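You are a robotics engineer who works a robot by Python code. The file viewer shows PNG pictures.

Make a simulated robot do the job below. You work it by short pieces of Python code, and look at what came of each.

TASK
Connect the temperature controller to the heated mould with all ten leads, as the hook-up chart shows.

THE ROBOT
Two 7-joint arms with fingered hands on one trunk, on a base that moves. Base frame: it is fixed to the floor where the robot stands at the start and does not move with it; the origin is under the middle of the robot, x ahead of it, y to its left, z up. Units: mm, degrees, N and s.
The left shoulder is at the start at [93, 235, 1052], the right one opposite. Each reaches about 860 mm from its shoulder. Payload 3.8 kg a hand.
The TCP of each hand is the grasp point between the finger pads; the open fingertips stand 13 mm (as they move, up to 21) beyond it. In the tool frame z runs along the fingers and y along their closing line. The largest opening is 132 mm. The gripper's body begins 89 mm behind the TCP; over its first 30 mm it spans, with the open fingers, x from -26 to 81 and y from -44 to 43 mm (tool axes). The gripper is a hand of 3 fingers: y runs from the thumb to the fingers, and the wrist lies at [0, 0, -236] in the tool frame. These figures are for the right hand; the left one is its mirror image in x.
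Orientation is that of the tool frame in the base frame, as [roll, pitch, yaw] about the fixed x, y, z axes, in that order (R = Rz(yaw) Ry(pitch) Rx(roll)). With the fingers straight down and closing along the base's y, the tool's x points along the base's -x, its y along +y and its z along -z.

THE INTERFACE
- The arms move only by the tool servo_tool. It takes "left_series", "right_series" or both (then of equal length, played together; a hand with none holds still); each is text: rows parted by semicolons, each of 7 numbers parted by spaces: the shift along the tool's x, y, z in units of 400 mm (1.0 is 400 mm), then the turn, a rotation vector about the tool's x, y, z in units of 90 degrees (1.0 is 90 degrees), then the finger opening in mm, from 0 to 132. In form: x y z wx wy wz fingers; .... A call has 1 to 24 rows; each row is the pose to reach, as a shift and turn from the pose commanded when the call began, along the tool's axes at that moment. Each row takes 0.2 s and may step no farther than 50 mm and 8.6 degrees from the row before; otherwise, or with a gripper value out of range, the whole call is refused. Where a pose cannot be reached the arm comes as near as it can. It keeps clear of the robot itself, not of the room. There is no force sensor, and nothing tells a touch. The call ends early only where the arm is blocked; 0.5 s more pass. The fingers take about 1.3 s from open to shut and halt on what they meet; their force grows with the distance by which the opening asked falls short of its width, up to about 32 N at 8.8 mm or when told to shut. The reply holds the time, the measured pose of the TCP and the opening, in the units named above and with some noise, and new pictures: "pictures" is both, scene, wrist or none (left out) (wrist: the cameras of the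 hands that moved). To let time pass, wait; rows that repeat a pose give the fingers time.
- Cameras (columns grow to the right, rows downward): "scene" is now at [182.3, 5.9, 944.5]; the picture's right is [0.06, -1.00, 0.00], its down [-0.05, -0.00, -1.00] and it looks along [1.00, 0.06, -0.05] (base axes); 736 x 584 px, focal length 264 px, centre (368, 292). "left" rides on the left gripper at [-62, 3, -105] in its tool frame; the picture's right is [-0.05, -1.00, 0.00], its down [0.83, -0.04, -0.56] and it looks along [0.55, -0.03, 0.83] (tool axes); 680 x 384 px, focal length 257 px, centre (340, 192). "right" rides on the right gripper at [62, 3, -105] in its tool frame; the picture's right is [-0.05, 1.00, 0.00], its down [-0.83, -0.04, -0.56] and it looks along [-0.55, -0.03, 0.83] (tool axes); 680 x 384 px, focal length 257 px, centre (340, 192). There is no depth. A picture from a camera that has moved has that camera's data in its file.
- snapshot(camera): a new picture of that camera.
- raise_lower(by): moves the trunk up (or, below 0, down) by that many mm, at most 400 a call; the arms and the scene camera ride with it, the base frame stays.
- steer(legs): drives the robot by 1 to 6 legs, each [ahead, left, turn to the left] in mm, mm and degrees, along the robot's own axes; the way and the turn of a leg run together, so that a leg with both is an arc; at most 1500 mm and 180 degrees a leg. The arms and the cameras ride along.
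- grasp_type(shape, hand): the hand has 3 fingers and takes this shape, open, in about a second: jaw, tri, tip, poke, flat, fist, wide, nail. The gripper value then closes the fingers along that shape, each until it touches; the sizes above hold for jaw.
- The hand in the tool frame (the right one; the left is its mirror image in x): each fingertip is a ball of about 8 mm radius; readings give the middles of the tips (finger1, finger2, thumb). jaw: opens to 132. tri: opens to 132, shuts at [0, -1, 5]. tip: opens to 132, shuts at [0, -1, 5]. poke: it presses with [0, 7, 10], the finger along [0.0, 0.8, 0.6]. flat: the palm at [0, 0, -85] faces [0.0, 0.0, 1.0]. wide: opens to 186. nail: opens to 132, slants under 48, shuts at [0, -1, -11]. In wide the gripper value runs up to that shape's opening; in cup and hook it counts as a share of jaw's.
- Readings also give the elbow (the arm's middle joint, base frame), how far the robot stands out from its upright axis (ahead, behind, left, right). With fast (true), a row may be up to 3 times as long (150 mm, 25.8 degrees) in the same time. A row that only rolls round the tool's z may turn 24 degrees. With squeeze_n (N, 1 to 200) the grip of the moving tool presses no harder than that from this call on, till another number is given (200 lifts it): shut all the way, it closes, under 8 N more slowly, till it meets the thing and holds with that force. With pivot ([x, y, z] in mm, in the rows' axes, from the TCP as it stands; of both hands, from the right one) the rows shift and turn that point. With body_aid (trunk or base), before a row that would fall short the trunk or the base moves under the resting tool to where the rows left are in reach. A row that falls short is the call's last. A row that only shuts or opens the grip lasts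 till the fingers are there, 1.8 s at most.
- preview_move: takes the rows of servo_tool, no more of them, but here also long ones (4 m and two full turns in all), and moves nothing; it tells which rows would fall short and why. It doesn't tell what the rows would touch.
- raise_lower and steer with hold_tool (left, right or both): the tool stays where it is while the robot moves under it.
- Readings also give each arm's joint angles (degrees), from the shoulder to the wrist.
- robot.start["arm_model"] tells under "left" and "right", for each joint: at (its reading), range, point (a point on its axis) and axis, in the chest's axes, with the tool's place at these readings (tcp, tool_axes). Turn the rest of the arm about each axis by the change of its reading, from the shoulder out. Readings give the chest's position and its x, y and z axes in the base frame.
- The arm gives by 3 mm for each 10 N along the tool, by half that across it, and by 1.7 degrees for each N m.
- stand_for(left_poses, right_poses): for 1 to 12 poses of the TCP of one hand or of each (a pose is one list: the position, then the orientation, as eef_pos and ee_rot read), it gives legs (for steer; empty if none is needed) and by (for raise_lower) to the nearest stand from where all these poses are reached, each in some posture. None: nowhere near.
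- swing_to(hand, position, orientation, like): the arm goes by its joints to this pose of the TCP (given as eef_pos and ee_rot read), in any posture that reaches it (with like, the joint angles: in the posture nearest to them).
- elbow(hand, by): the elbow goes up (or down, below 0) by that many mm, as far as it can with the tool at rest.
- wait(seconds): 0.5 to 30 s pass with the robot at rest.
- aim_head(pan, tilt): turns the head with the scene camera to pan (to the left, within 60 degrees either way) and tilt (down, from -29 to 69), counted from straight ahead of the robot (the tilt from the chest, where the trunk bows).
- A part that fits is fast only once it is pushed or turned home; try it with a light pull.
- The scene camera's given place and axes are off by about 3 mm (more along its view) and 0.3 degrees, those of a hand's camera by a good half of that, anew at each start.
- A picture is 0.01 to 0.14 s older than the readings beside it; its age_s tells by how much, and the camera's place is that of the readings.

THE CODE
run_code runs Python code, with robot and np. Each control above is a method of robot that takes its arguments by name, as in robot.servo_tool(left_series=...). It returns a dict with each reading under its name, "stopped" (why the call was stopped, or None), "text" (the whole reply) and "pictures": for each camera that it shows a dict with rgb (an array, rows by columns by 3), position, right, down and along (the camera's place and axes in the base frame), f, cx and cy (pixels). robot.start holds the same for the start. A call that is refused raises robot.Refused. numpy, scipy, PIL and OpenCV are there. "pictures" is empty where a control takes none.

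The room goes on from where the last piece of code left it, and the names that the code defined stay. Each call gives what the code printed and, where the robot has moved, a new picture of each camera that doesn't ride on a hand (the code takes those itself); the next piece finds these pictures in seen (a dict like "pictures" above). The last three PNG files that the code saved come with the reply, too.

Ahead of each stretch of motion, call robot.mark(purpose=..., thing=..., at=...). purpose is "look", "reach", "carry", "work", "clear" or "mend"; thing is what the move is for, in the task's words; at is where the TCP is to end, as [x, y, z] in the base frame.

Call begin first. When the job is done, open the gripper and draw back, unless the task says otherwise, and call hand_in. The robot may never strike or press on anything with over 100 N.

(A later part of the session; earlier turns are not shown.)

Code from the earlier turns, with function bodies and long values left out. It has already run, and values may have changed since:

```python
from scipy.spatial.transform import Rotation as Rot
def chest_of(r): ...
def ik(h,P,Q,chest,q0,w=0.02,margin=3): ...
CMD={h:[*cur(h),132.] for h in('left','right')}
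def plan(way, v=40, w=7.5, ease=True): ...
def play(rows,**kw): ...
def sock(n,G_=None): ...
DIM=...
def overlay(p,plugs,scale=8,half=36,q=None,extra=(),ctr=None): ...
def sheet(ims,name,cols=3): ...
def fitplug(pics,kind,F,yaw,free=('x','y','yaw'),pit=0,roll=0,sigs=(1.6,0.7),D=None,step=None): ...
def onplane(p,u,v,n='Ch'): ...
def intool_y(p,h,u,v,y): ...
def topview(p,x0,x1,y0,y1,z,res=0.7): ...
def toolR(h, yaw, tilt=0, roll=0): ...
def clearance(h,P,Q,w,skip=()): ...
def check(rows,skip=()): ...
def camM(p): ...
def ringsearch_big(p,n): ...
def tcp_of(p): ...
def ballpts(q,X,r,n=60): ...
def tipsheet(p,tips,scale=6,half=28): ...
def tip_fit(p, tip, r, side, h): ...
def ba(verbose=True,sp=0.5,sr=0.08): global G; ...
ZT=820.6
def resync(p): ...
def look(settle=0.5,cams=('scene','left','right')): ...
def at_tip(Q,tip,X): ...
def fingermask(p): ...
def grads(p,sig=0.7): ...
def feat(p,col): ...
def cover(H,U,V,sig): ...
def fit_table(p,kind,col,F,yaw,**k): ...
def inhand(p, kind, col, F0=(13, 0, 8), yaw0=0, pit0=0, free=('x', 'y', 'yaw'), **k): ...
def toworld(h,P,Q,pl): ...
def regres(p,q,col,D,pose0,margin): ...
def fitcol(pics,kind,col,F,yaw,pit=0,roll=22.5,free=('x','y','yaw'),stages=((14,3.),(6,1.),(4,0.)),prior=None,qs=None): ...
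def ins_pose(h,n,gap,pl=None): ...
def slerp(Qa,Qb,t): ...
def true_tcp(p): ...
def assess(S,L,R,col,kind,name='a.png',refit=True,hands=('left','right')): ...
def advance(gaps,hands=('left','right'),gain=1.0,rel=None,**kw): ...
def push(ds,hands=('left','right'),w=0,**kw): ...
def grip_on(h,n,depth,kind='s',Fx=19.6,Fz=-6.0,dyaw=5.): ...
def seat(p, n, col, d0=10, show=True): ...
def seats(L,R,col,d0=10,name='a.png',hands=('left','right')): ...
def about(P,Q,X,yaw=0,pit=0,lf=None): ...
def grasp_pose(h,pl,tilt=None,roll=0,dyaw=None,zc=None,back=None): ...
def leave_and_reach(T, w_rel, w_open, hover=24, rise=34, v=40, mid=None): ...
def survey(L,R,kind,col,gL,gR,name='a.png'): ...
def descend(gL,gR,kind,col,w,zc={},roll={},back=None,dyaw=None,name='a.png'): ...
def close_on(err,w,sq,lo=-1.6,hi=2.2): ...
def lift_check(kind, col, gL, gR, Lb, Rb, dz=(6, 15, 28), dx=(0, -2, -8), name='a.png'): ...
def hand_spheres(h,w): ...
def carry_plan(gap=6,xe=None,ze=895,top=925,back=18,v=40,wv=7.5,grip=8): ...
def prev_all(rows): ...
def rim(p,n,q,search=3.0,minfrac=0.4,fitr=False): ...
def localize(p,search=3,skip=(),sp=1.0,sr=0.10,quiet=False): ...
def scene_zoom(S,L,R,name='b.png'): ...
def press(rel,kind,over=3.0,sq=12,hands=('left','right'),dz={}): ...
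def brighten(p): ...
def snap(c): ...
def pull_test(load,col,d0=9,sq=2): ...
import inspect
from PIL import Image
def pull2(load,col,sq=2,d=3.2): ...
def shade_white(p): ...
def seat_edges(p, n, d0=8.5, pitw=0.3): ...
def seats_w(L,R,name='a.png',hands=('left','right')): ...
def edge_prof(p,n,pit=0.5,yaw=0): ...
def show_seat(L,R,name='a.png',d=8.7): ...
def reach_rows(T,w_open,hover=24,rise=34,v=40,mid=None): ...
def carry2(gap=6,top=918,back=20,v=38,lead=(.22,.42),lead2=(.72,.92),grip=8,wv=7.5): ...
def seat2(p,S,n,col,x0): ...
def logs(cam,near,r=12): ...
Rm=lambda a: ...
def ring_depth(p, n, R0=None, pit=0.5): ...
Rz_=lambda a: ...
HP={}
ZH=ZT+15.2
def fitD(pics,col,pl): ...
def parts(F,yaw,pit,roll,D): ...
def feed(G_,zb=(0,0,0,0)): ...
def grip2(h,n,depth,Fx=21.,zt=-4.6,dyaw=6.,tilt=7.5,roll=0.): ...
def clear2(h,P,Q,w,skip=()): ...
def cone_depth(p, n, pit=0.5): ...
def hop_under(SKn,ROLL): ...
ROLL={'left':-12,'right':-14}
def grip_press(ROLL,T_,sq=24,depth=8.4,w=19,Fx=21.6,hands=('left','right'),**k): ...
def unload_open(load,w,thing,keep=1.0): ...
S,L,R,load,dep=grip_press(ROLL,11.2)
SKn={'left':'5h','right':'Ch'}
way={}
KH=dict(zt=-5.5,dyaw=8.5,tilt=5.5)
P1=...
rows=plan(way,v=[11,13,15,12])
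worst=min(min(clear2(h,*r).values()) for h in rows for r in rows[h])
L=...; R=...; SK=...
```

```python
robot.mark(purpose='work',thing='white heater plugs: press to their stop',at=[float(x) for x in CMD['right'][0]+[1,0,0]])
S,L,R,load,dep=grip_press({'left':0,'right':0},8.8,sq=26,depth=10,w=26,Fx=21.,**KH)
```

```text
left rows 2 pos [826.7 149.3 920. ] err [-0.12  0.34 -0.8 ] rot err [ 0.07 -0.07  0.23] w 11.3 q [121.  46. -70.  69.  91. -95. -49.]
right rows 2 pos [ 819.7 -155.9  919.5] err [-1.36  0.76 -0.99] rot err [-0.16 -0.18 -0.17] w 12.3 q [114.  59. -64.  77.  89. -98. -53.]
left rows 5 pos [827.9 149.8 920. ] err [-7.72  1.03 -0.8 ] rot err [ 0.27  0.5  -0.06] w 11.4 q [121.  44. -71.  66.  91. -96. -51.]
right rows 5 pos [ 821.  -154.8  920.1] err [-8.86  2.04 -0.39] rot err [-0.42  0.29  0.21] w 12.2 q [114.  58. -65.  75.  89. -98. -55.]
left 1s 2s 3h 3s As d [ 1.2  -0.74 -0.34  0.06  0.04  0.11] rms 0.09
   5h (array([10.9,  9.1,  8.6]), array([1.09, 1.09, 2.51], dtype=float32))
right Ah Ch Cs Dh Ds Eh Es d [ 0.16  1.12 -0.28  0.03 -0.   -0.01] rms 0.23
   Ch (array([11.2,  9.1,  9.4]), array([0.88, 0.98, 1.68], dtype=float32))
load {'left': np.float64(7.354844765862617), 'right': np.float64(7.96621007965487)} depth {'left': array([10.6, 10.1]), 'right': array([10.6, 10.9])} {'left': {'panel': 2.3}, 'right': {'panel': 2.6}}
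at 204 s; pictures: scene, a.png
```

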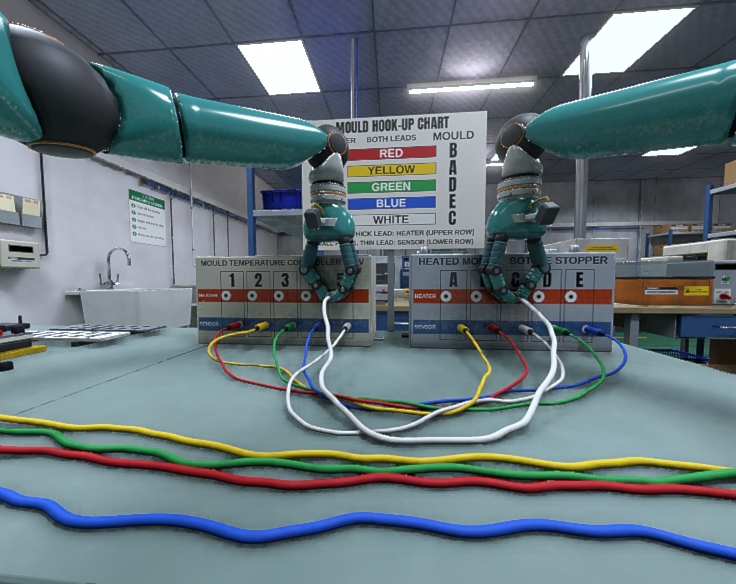

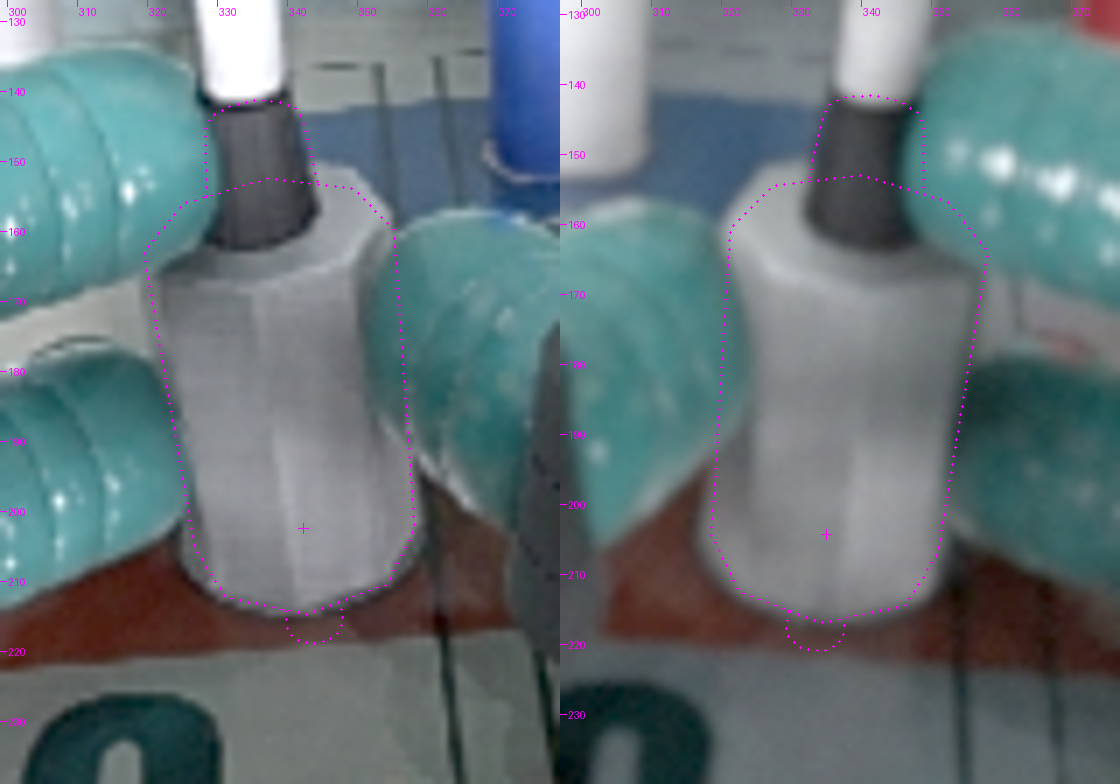

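```python
S,L,R=unload_open(load,26,'white heater plugs')
def hop(SKn,top,w0,w1=19,depth=8.4,Fx=21.6,v=30,back=4,**k):
    way={}
    for h,n in SKn.items():
        P1,Q1,pl=grip2(h,n,depth,Fx=Fx,**k);P0,Q0,_=CMD[h];nr=sock(n)[1];t=top[h] if isinstance(top,dict) else top
        def m(a,z): P=P0+(P1-P0)*a-nr*back*np.sin(np.pi*min(max(a,.2),.8));P[2]=z;return P
        way[h]=[(m(0,P0[2]+(t-P0[2])*.68),Q0,w0),(m(.25,t),slerp(Q0,Q1,.3),w0),(m(.8,t-2),slerp(Q0,Q1,.8),w1),(m(1,P1[2]+18),Q1,w1),(P1,Q1,w1)]
    rows=plan(way,v=[14,v*.7,v,v*.8,11]);worst={}
    for h in rows:
        pr=CMD[h]
        for r in rows[h]:
            for c in(clear2(h,*r),clear2(h,(r[0]+pr[0])/2,slerp(pr[1],r[1],.5),(r[2]+pr[2])/2)):
                for k_,v_ in c.items(): worst[h[0]+k_]=min(v_,worst.get(h[0]+k_,99))
            pr=r
    print(len(rows[h]),'rows; least clearances',worst);return rows,min(worst.values())
def arrive(SKn,rows,thing):
    global SK
    SK=dict(SKn);robot.mark(purpose='reach',thing=thing,at=[float(x) for x in rows['right'][-1][0]])
    play(rows,squeeze_n=200);S,L,R=look(0.2);show_seat(L,R)
    for p in(L,R): h=p['cam'];print(h,cone_depth(p,SK[h]),'to go',grip2(h,SK[h],8.4,Fx=21.6)[0]-CMD[h][0])
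    return S,L,R
SKn={'left':'3s','right':'As'};rows,worst=hop(SKn,944,26)
if worst>1.5 and prev_all(rows): S,L,R=arrive(SKn,rows,'sensor plugs in 3 and A, to press them fully home')
```

```text
left rows 2 pos [828.5 147.5 919.8] err [-0.79 -2.28 -0.64] rot err [-0.16 -0.54 -0.04] w 26.0 q [121.  45. -70.  68.  90. -95. -50.]
right rows 2 pos [ 823.1 -155.2  921. ] err [0.18 0.47 0.39] rot err [ 0.38 -0.61  0.15] w 27.0 q [114.  59. -64.  77.  89. -98. -54.]
left 1s 2s 3h 3s As d [ 1.19  0.34 -0.02  0.    0.    0.06] rms 0.08
   5h (array([11.2,  9. ,  8.5]), array([0.88, 1.25, 2.48], dtype=float32))
right Ch Cs Ds Eh Es d [-0.4   0.94 -0.69  0.05 -0.09  0.  ] rms 0.18
   Ch (array([11.5,  8.9,  9. ]), array([0.65, 1.14, 1.65], dtype=float32))
free {'left': array([10.5, 10. ]), 'right': array([10.5, 10.5])}
8 rows; least clearances {'lpanel': 2.6, 'l5h': 3.5, 'l3s': 3.6, 'rpanel': 3.8, 'rCh': 4.4, 'rAs': 3.6}
every row is in reach
left rows 8 pos [825.3 226.4 863.6] err [ 1.73 -0.63 -0.95] rot err [-0.15  0.28 -0.08] w 19.6 q [112.  57. -70.  80.  88. -89. -49.]
right rows 8 pos [817.9 -78.9 863.5] err [ 0.39 -0.55 -1.05] rot err [-0.21  0.04  0.11] w 19.8 q [112.  51. -67.  80.  84. -92. -42.]
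left 1s 2h 3h 3s 4h d [ 0.61 -1.01 -0.31  0.04  0.01 -0.03] rms 0.06
   3s (array([8.4, 7.6, 7.6]), array([0.54, 1.04, 1.64], dtype=float32))
right Ah As Bh Cs d [-0.31 -0.76  0.52  0.03 -0.08 -0.05] rms 0.12
   As (array([8.7, 7.1, 7.5]), array([0.43, 0.94, 1.25], dtype=float32))
left [9.1 9.2] to go [-1.81  1.06  1.71]
right [8.5 9.1] to go [-1.26  0.74  1.17]
at 207 s; pictures: scene, b.png, a.png
```

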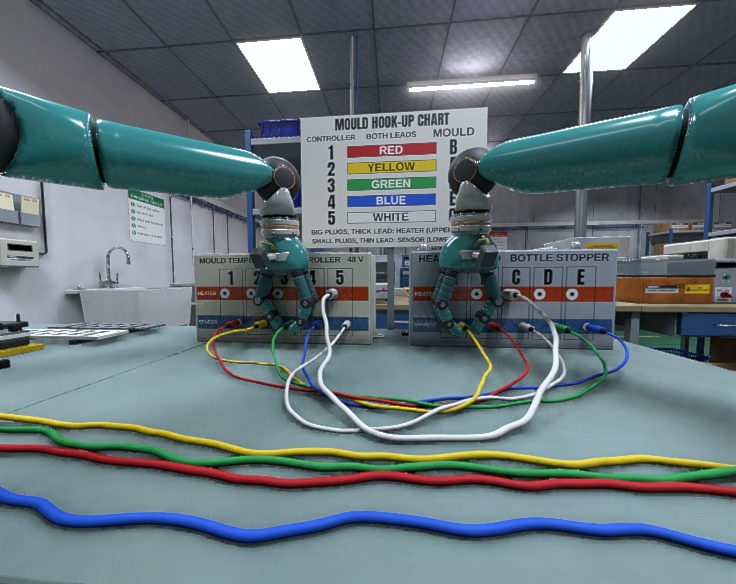

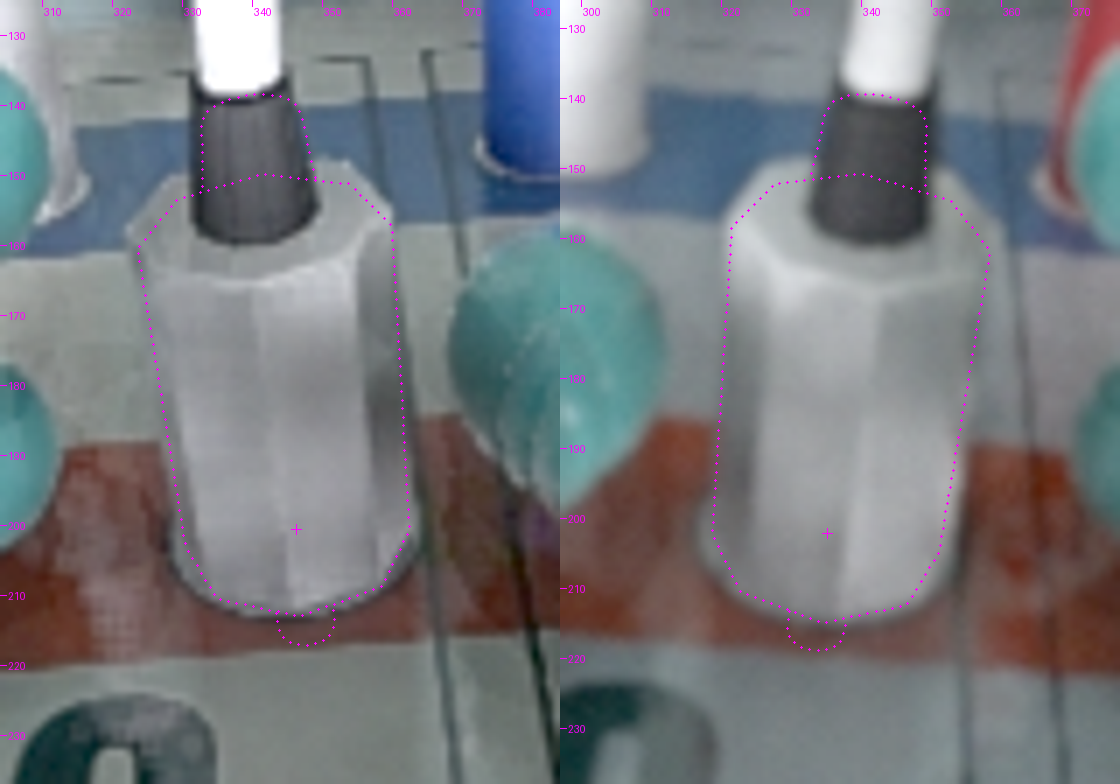

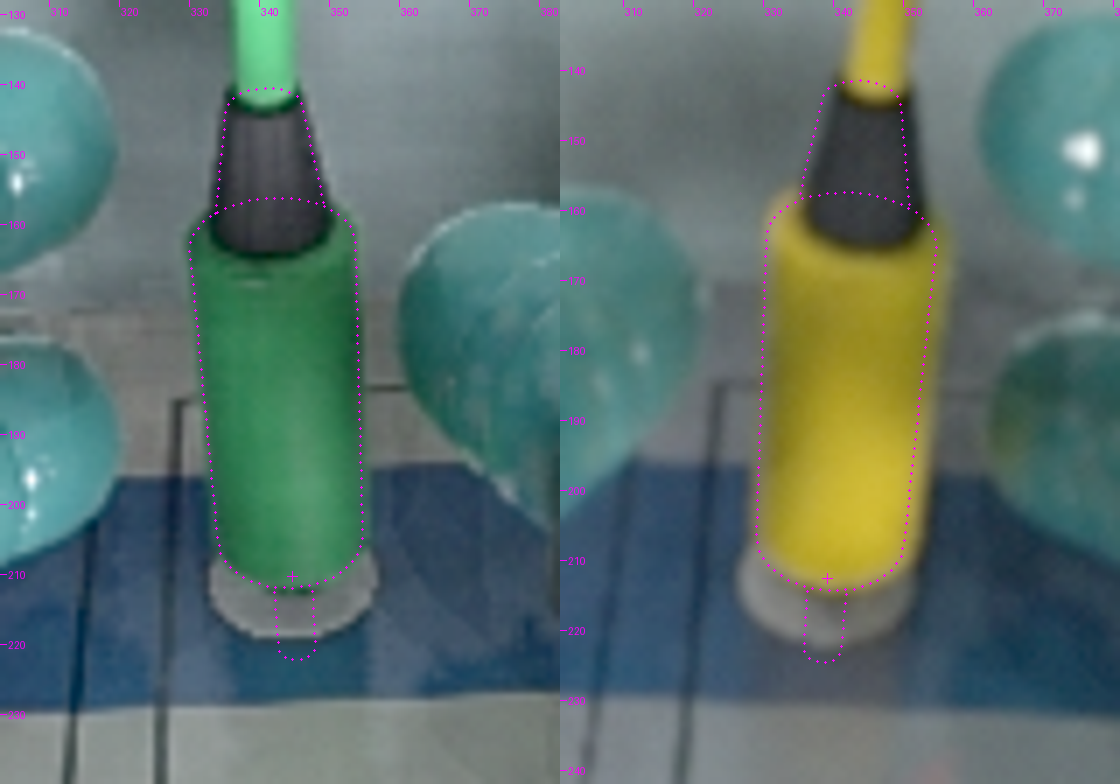

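```python
R0_={'left':0,'right':0}
robot.mark(purpose='work',thing='sensor plugs in 3 and A: press fully home',at=[float(x) for x in CMD['right'][0]+[4,0,1]])
S,L,R,load,dep=grip_press(R0_,11.3)
if min(d.mean() for d in dep.values())>13.7 and min(load.values())>4.8:
    S,L,R=unload_open(load,19,'sensor plugs in 3 and A')
    SKn={'left':'2s','right':'Ds'};rows,worst=hop(SKn,{'left':890,'right':948},19);print(prev_all(rows))
```

```text
left rows 2 pos [822.6 228.1 864.6] err [-1.33  1.28  0.39] rot err [-0.02 -0.24 -0.16] w 6.8 q [112.  58. -70.  81.  88. -89. -49.]
right rows 2 pos [815.2 -78.3 864.5] err [-2.56  0.2   0.18] rot err [ 0.18  0.07 -0.44] w 5.8 q [112.  51. -67.  80.  85. -92. -41.]
left rows 5 pos [827.8 227.2 866.2] err [-7.43  0.62  1.99] rot err [ 0.03  0.16 -0.16] w 6.3 q [112.  56. -70.  78.  88. -89. -50.]
right rows 5 pos [822.7 -77.3 863. ] err [-6.36  1.43 -1.32] rot err [ 0.15  0.47 -0.54] w 6.5 q [112.  50. -67.  77.  84. -92. -42.]
left 1s 2h 3h 4h 5s d [ 1.45 -0.78  0.03  0.01 -0.02 -0.06] rms 0.05
   3s (array([12.6, 12.9, 12.7]), array([0.41, 0.73, 1.74], dtype=float32))
right Ah Bh Cs d [ 0.45  0.43  1.4   0.02 -0.06 -0.03] rms 0.17
   As (array([12.9, 12.5, 12.9]), array([0.38, 0.76, 1.15], dtype=float32))
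load {'left': np.float64(6.627797338879719), 'right': np.float64(6.508516690711739)} depth {'left': array([14.4, 14.2]), 'right': array([14. , 14.8])} {'left': {'panel': 2.9}, 'right': {'panel': 2.7}}
left rows 2 pos [828.5 227.2 864.2] err [-1.13 -0.76 -1.41] rot err [-0.06 -0.45 -0.01] w 20.0 q [112.  57. -70.  79.  87. -89. -50.]
right rows 2 pos [820.9 -77.6 864.7] err [-2.67  0.42  0.22] rot err [ 0.27 -0.42 -0.09] w 20.4 q [112.  51. -67.  79.  84. -92. -42.]
left 1s 2h 3h 4h d [ 1.76 -0.75  0.31  0.02  0.03 -0.02] rms 0.04
   3s (array([12.7, 12.4, 12.3]), array([0.61, 0.9 , 1.61], dtype=float32))
right Ah Bh Cs d [ 0.16 -0.24 -0.06  0.03 -0.08 -0.  ] rms 0.12
   As (array([12.5, 12.5, 12.9]), array([0.44, 0.92, 1.18], dtype=float32))
free {'left': array([13.8, 13.9]), 'right': array([14. , 14.7])}
14 rows; least clearances {'lpanel': 3.7, 'l3s': 2.6, 'l2s': 3.6, 'rpanel': 3.9, 'rAs': 3.7, 'rCh': 12.0, 'rDs': 3.6}
every row is in reach
True
at 211 s; pictures: scene, a.png, b.png
```

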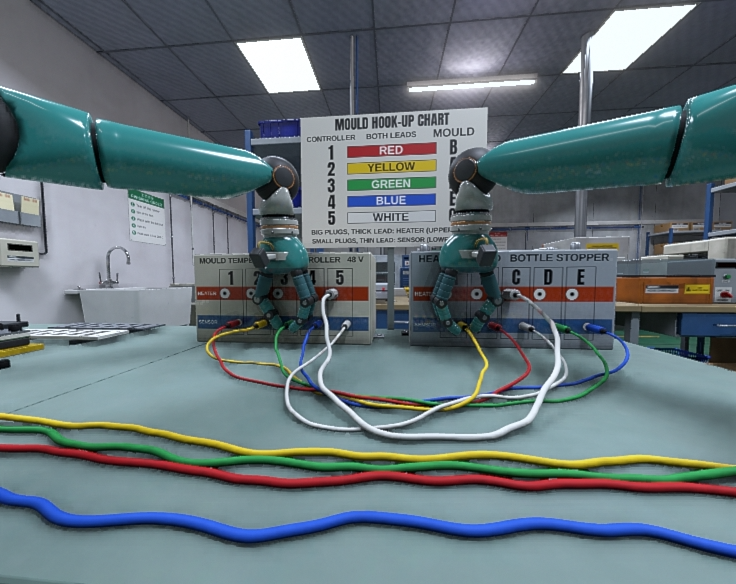

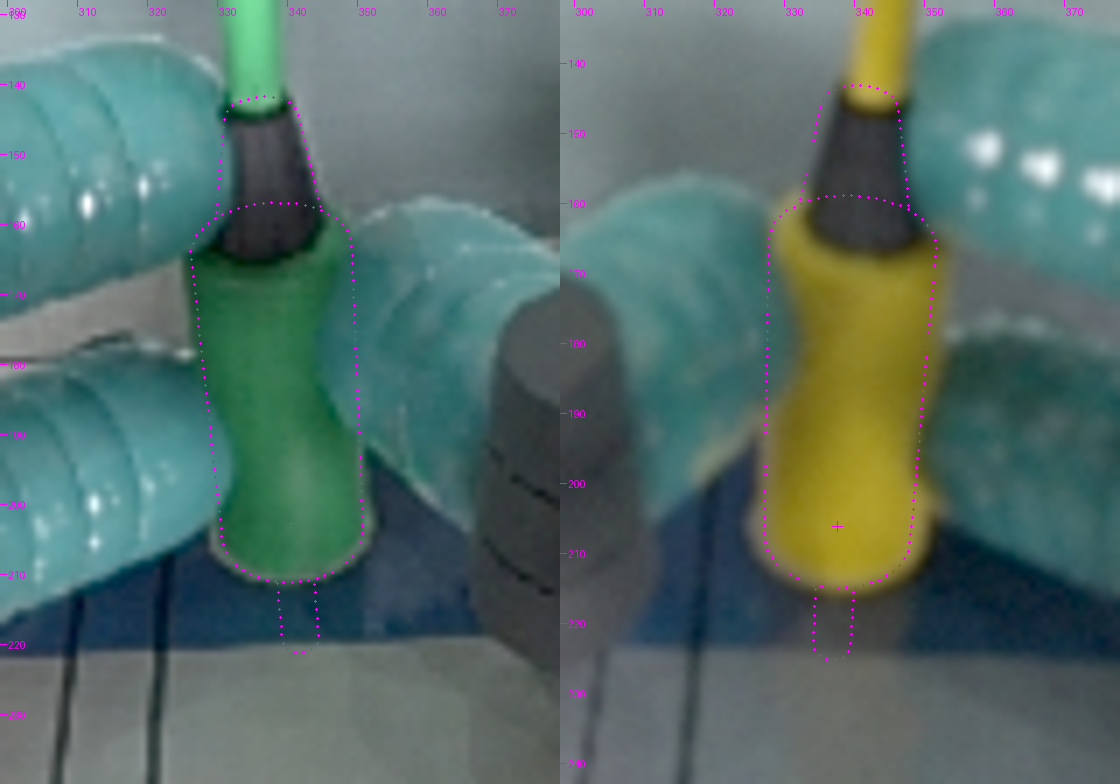

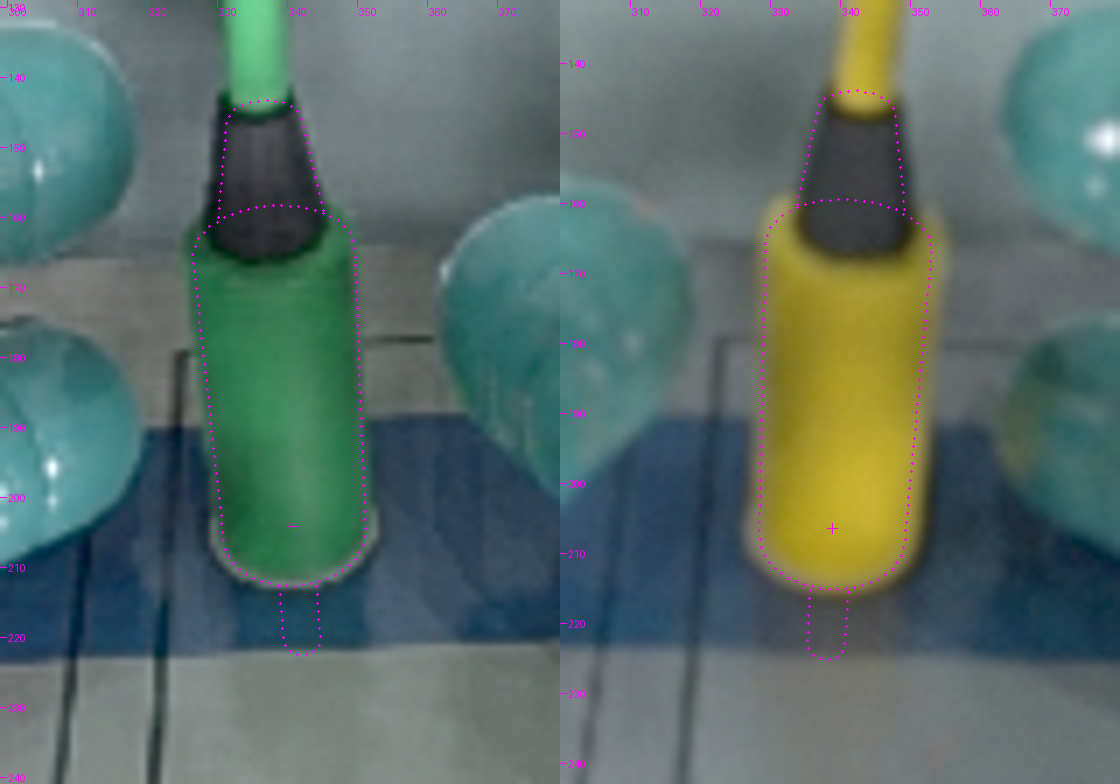

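```python
S,L,R=arrive(SKn,rows,'sensor plugs in 2 and D, to press them fully home')
Image.fromarray(np.concatenate([L['rgb'],R['rgb']],0)).resize((1020,1152),Image.LANCZOS).save('c.png')
```

```text
left rows 14 pos [824.  279.3 866.2] err [-0.65  0.29  1.65] rot err [0.02 0.06 0.24] w 18.9 q [110.  63. -70.  81.  89. -88. -54.]
right rows 14 pos [ 815.6 -231.3  864. ] err [ 1.32  2.99 -0.55] rot err [-0.09 -0.25  0.12] w 20.4 q [105.  70. -64.  83.  87. -89. -57.]
left 1h 2h 2s 3h 5s d [ 2.48  0.42 -0.34  0.01 -0.06  0.05] rms 0.12
   2s (array([8.7, 7.2, 7.4]), array([0.58, 1.6 , 2.31], dtype=float32))
right Bh Dh Ds Eh d [-0.27 -0.05  0.97  0.03 -0.06  0.01] rms 0.10
   Ds (array([7.9, 7.6, 7.5]), array([0.37, 0.47, 0.97], dtype=float32))
left [8.6 8.9] to go [ 0.34 -0.42 -1.12]
right [8.8 9. ] to go [-2.59 -1.43  1.04]
at 214 s; pictures: scene, a.png, c.png
```

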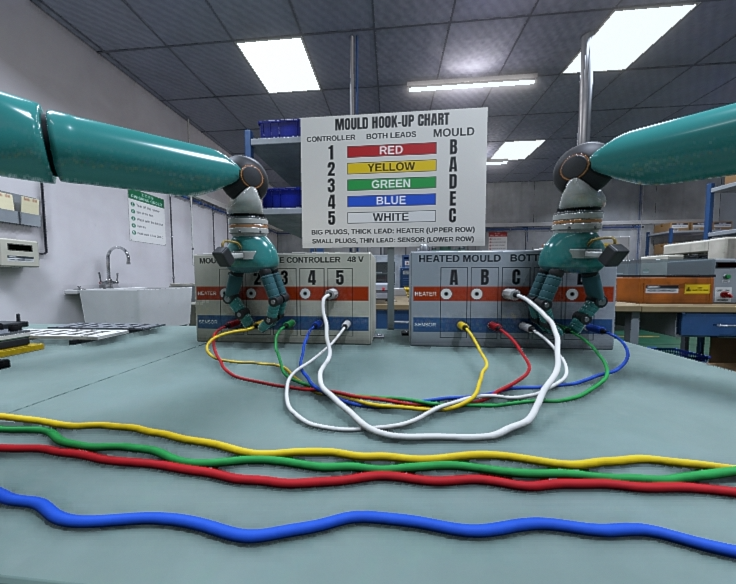

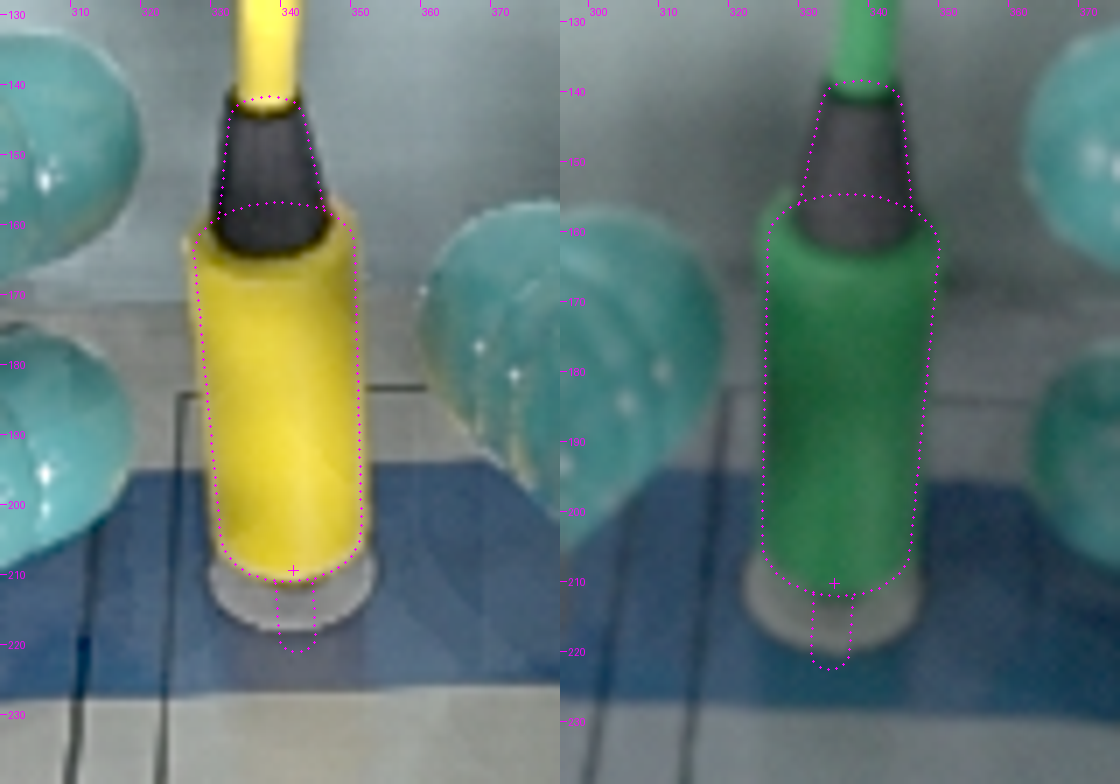

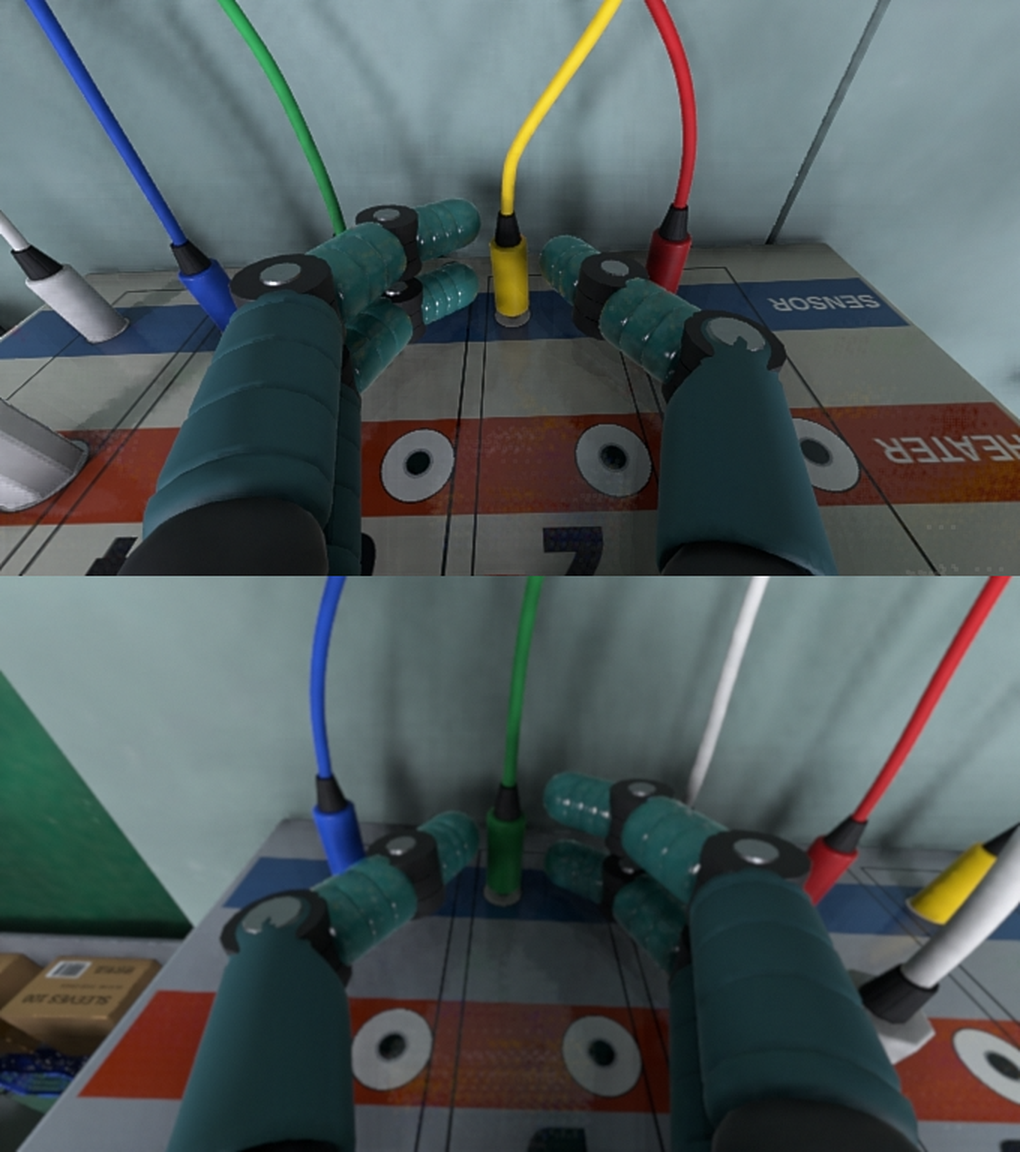

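```python
robot.mark(purpose='work',thing='sensor plugs in 2 and D: press fully home',at=[float(x) for x in CMD['right'][0]+[3,-1,1]])
S,L,R,load,dep=grip_press(R0_,11.3)
if min(d.mean() for d in dep.values())>13.7 and min(load.values())>4.8:
    S,L,R=unload_open(load,19,'sensor plugs in 2 and D')
    import shutil;shutil.copy('b.png','c.png')
    SKn={'left':'1s','right':'Es'};rows,worst=hop(SKn,890,19)
    if worst>1.0 and prev_all(rows): S,L,R=arrive(SKn,rows,'sensor plugs in 1 and E, to press them fully home')
```

```text
left rows 2 pos [823.4 278.9 863.8] err [-1.18 -0.19 -0.98] rot err [ 0.01 -0.04 -0.06] w 6.3 q [110.  63. -70.  81.  89. -88. -54.]
right rows 2 pos [ 814.2 -235.3  864.3] err [-0.59 -1.29 -0.05] rot err [-0.19 -0.26  0.11] w 5.8 q [105.  70. -64.  84.  87. -89. -57.]
left rows 5 pos [830.6 278.7 864.1] err [-5.28 -0.16 -0.68] rot err [ 0.08  0.55 -0.26] w 6.3 q [110.  62. -70.  78.  89. -88. -56.]
right rows 5 pos [ 819.1 -235.1  865.2] err [-6.99 -0.86  0.85] rot err [-0.12  0.15  0.12] w 5.8 q [105.  69. -64.  81.  87. -90. -58.]
left 1h 2h 3h 5s d [ 0.57 -0.8   0.2   0.01 -0.01 -0.04] rms 0.05
   2s (array([12.6, 12.9, 12.9]), array([0.52, 1.26, 1.63], dtype=float32))
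right Bh Dh Eh d [ 1.79 -0.49  0.45  0.01 -0.02 -0.03] rms 0.07
   Ds (array([12.6, 12.9, 12.8]), array([0.23, 0.45, 0.95], dtype=float32))
load {'left': np.float64(5.901803833075255), 'right': np.float64(5.472586586070769)} depth {'left': array([14.6, 14.6]), 'right': array([14.2, 14.3])} {'left': {'panel': 2.6}, 'right': {'panel': 1.5}}
left rows 2 pos [829.8 278.8 864.4] err [-1.19 -0.79 -0.43] rot err [-0.02 -0.42  0.21] w 20.6 q [110.  62. -70.  79.  88. -88. -56.]
right rows 2 pos [ 821.  -234.5  865.9] err [-0.6   0.81  1.16] rot err [ 0.25 -0.38  0.11] w 21.0 q [105.  69. -64.  82.  87. -89. -58.]
left 1h 2h 3h 5s d [ 0.98 -0.42 -0.15  0.02 -0.08  0.  ] rms 0.09
   2s (array([12.5, 12.8, 12.9]), array([0.55, 1.69, 2.25], dtype=float32))
right Bh Dh Eh d [ 0.74  0.66  1.23  0.   -0.1  -0.06] rms 0.12
   Ds (array([12.5, 12.7, 12.8]), array([0.32, 0.52, 0.94], dtype=float32))
free {'left': array([14.2, 14.5]), 'right': array([14. , 14.4])}
6 rows; least clearances {'lpanel': 3.0, 'l2s': 3.1, 'l1s': 3.6, 'rpanel': 2.3, 'rDs': 3.3, 'rEs': 3.6}
every row is in reach
left rows 6 pos [824.  330.4 863.9] err [-1.72 -0.59 -0.65] rot err [ 0.02  0.06 -0.16] w 20.3 q [109.  69. -70.  80.  90. -87. -60.]
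right rows 6 pos [ 811.8 -288.   867.4] err [-1.4  -1.72  2.85] rot err [ 0.11 -0.23  0.25] w 20.0 q [104.  75. -65.  82.  90. -88. -63.]
left 1h 1s 2h 4h d [1.82 0.05 0.49 0.   0.05 0.13] rms 0.08
   1s (array([8.2, 7.6, 7.5]), array([0.9 , 0.81, 1.48], dtype=float32))
right Ch Eh Es d [ 0.61  0.43 -0.4   0.01 -0.04 -0.02] rms 0.13
   Es (array([8.2, 7.4, 7.6]), array([0.46, 0.45, 0.79], dtype=float32))
left [9.  9.1] to go [1.66 0.25 0.79]
right [8.9 9.3] to go [ 0.77  0.63 -1.68]
at 220 s; pictures: scene, b.png, c.png, a.png
```

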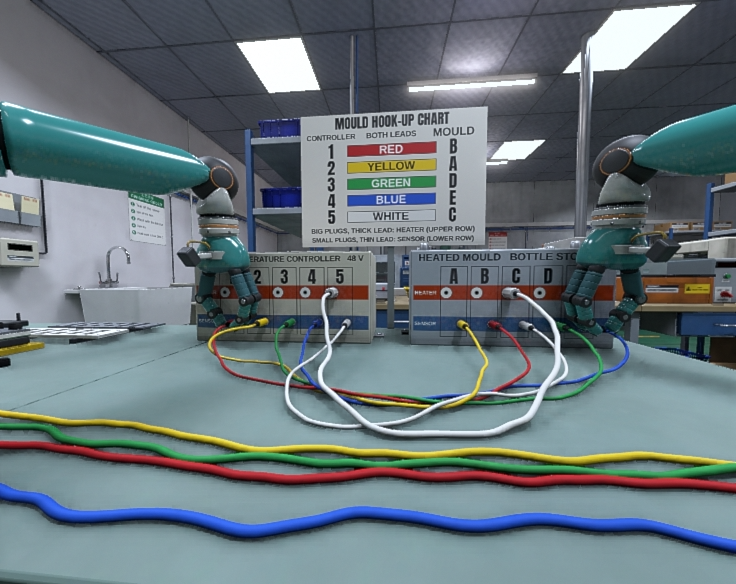

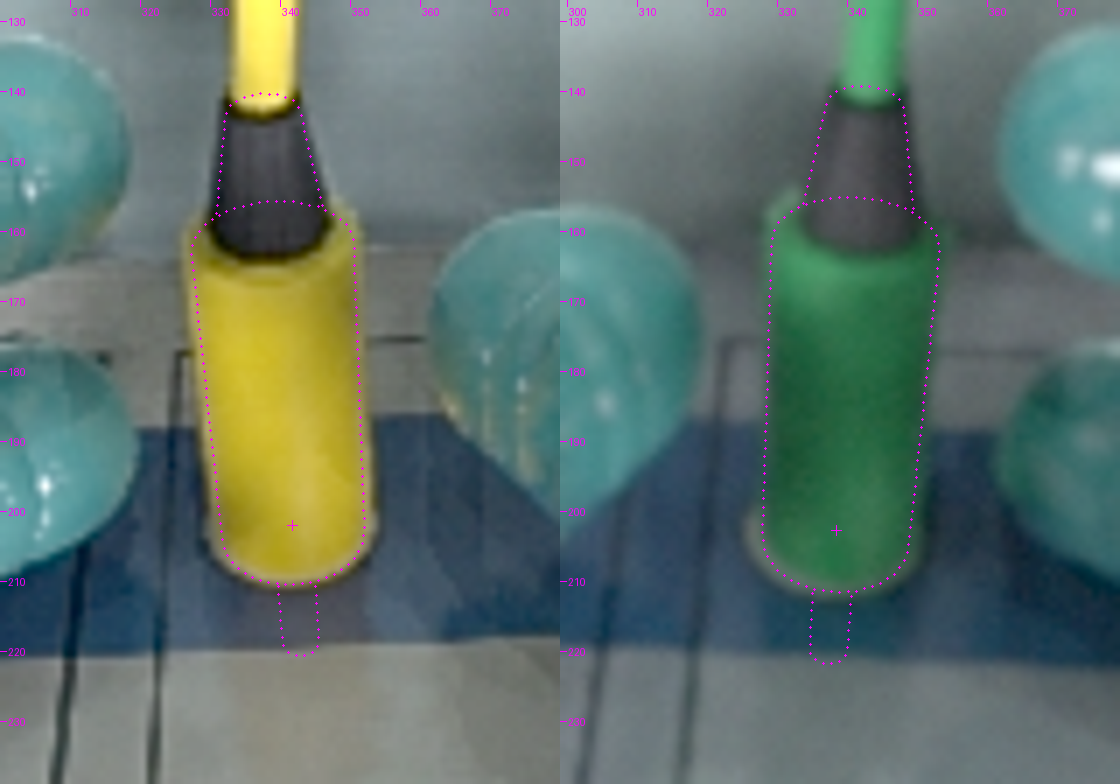

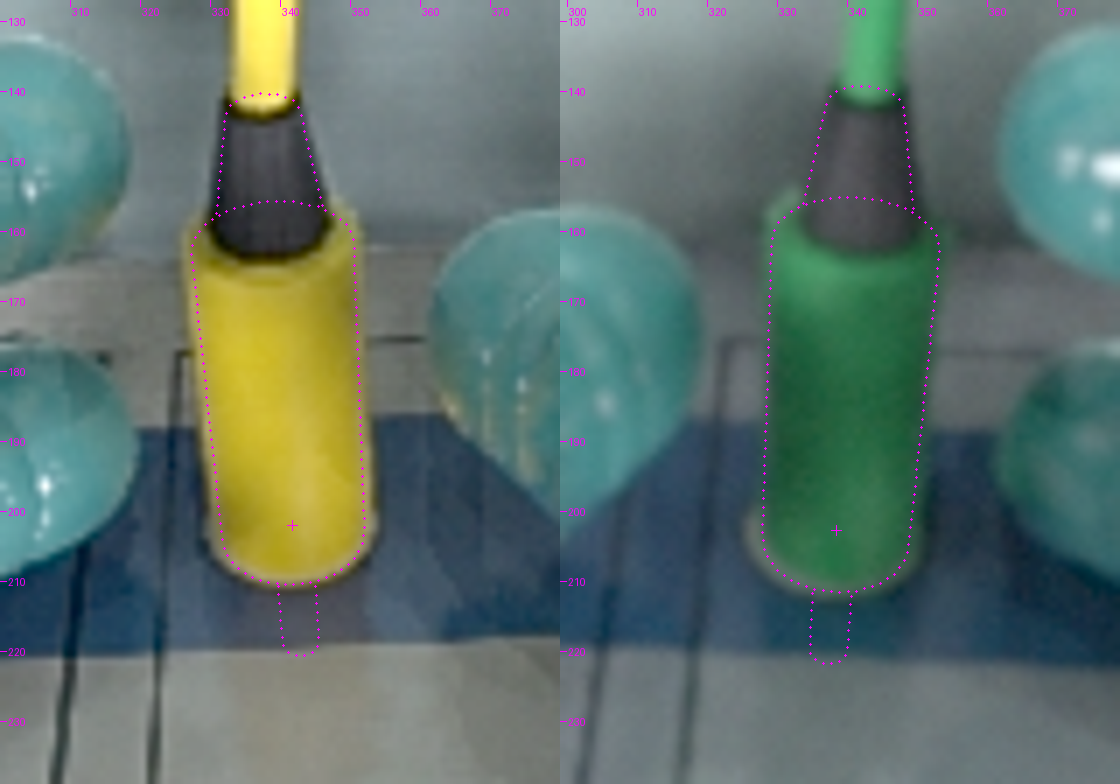

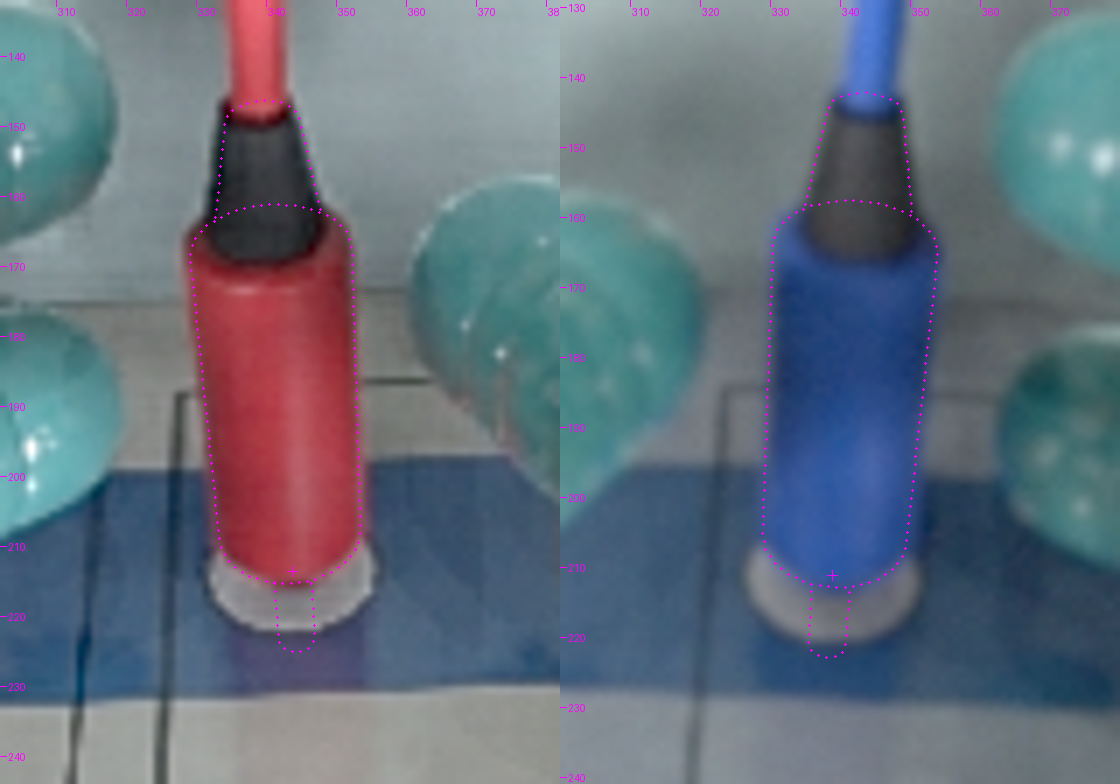

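```python
robot.mark(purpose='work',thing='sensor plugs in 1 and E: press fully home',at=[float(x) for x in CMD['right'][0]+[6,0,-1]])
S,L,R,load,dep=grip_press(R0_,11.3)
if min(d.mean() for d in dep.values())>13.7 and min(load.values())>4.8:
    S,L,R=unload_open(load,19,'sensor plugs in 1 and E')
topview(S,450,760,-300,460,ZT+3,0.55).save('c.png')
```

```text
left rows 2 pos [827.4 330.9 865.2] err [ 2.01 -0.04  0.81] rot err [0.12 0.04 0.45] w 8.4 q [109.  68. -70.  80.  90. -87. -60.]
right rows 2 pos [ 811.7 -284.3  864.3] err [-1.34  2.1  -0.59] rot err [ 0.46  0.3  -0.5 ] w 7.5 q [104.  75. -64.  81.  90. -88. -63.]
left rows 5 pos [834.1 330.2 865.3] err [-2.59 -0.51  0.91] rot err [0.07 0.45 0.24] w 7.8 q [110.  67. -70.  76.  90. -88. -62.]
right rows 5 pos [ 817.9 -287.4  863.3] err [-6.44 -0.76 -1.59] rot err [ 0.31  0.89 -0.22] w 7.5 q [104.  73. -65.  78.  90. -89. -65.]
left 1h 2h 4h d [ 1.3   0.57  0.38 -0.01  0.01  0.01] rms 0.08
   1s (array([12.9, 12.9, 12.9]), array([0.56, 0.53, 1.22], dtype=float32))
right Cs Eh d [-0.07  0.34  0.47 -0.01 -0.03 -0.01] rms 0.04
   Es (array([12.6, 12.6, 12.5]), array([0.26, 0.46, 0.63], dtype=float32))
load {'left': np.float64(4.142369249205374), 'right': np.float64(6.193866988204016)} depth {'left': array([14.8, 14.7]), 'right': array([14. , 14.1])} {'left': {'panel': 1.0}, 'right': {'panel': 2.9}}
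at 223 s; pictures: scene, a.png, c.png
```

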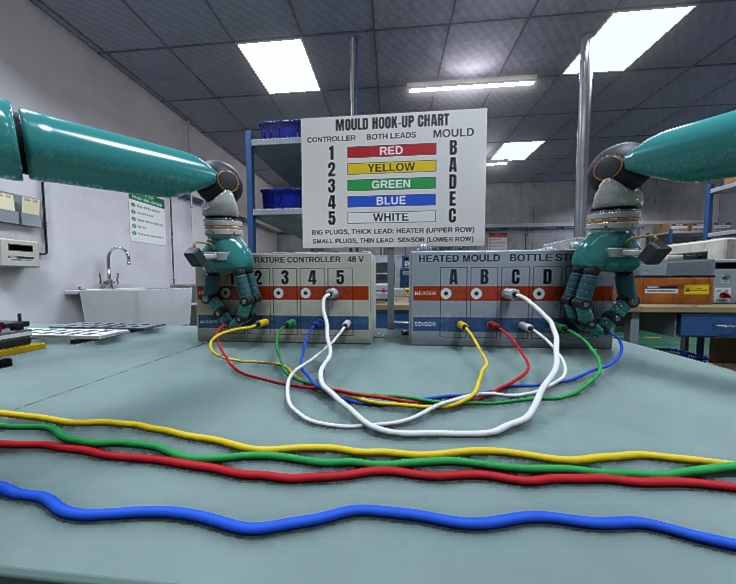

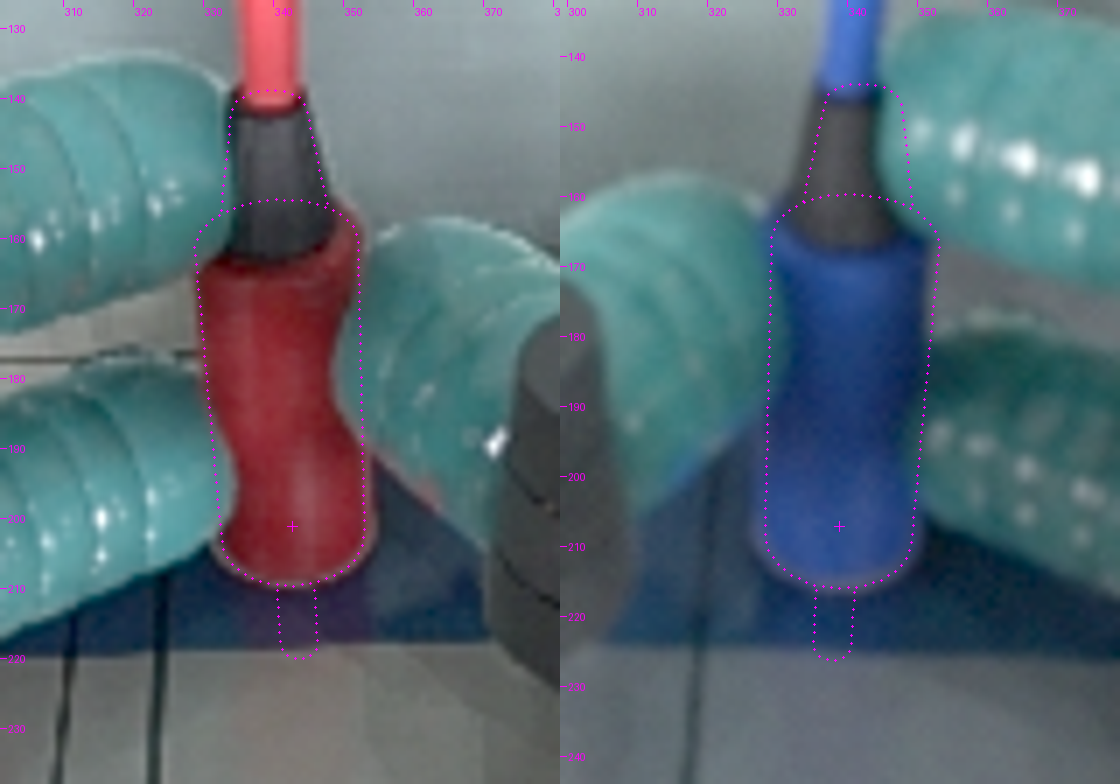

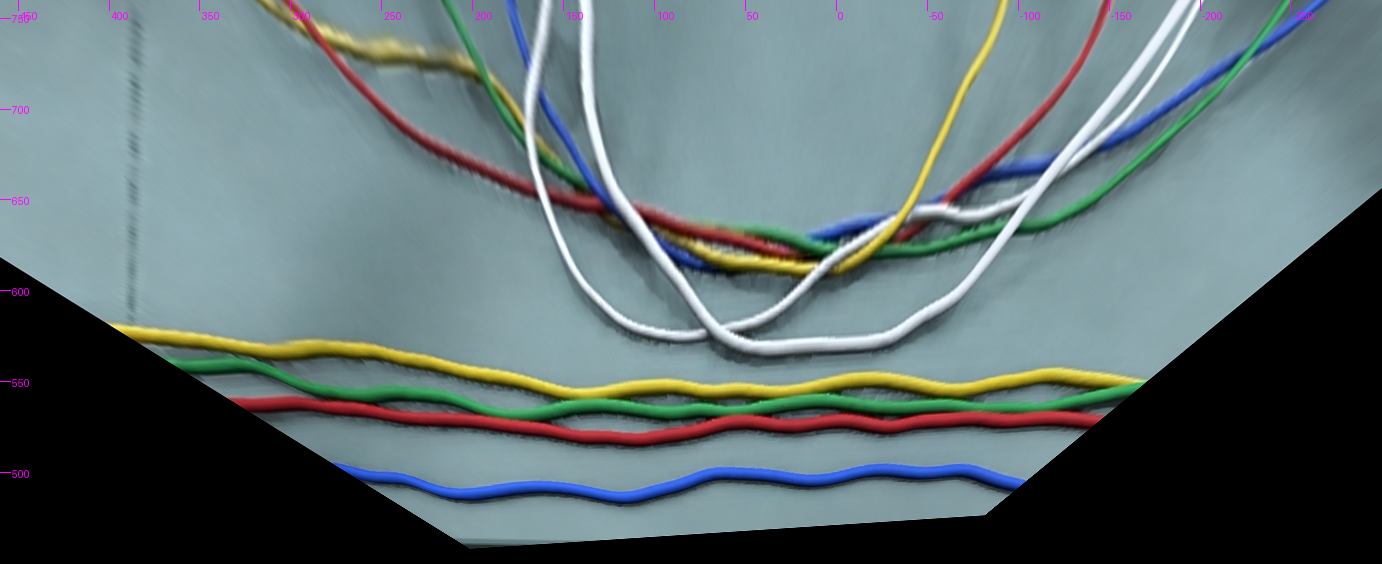

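```python
S,L,R=unload_open(load,19,'sensor plugs in 1 and E')
def pose6(P,Q): return [float(x) for x in np.r_[P,Rot.from_matrix(Q).as_euler('xyz',degrees=True)]]
CH={'yellow':('2h','Ah'),'green':('3h','Dh'),'red':('1h','Bh'),'blue':('4h','Eh')}
for cols in(['yellow'],['green'],['red'],['blue'],list(CH)):
    lp=[];rp=[]
    for c in cols:
        lp+=[pose6(*grasp_pose('left',HP[c][0],zc=ZH)),pose6(*grip2('left',CH[c][0],17,**KH)[:2])];rp+=[pose6(*grasp_pose('right',HP[c][1],zc=ZH)),pose6(*grip2('right',CH[c][1],17,**KH)[:2])]
    r=robot.stand_for(left_poses=lp,right_poses=rp);print(cols,r.get('legs'),r.get('by'),r['text'][:200] if 'legs' not in r else '')
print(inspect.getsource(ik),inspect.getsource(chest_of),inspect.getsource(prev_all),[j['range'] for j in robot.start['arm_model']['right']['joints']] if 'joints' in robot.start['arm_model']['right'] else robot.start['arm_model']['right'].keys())
```

```text
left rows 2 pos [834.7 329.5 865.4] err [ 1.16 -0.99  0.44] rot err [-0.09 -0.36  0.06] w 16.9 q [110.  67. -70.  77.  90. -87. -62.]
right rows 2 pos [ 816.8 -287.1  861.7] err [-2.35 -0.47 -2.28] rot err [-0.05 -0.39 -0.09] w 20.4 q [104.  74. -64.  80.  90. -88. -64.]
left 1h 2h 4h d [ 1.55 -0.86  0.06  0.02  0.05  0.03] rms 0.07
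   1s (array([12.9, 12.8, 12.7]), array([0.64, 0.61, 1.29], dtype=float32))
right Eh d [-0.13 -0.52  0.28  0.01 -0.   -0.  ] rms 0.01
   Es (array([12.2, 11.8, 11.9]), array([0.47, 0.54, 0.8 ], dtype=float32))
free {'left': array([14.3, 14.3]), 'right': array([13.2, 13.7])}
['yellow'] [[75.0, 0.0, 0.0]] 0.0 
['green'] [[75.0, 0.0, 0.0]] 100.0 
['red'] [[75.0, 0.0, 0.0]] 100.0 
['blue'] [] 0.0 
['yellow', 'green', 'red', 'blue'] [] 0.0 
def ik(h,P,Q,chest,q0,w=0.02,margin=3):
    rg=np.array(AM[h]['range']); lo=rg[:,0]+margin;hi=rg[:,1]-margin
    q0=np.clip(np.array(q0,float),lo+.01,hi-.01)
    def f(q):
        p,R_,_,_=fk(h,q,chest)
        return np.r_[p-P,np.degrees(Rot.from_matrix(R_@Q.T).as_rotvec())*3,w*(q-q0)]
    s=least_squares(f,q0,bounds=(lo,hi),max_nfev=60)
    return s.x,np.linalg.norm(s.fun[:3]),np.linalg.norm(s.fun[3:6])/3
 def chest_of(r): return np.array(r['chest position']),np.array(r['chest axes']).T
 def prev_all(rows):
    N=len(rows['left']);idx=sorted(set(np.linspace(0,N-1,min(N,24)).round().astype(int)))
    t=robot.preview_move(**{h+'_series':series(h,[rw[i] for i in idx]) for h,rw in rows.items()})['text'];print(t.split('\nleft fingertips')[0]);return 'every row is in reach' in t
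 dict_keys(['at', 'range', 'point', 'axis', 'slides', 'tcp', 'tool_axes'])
at 224 s; pictures: scene, b.png
```

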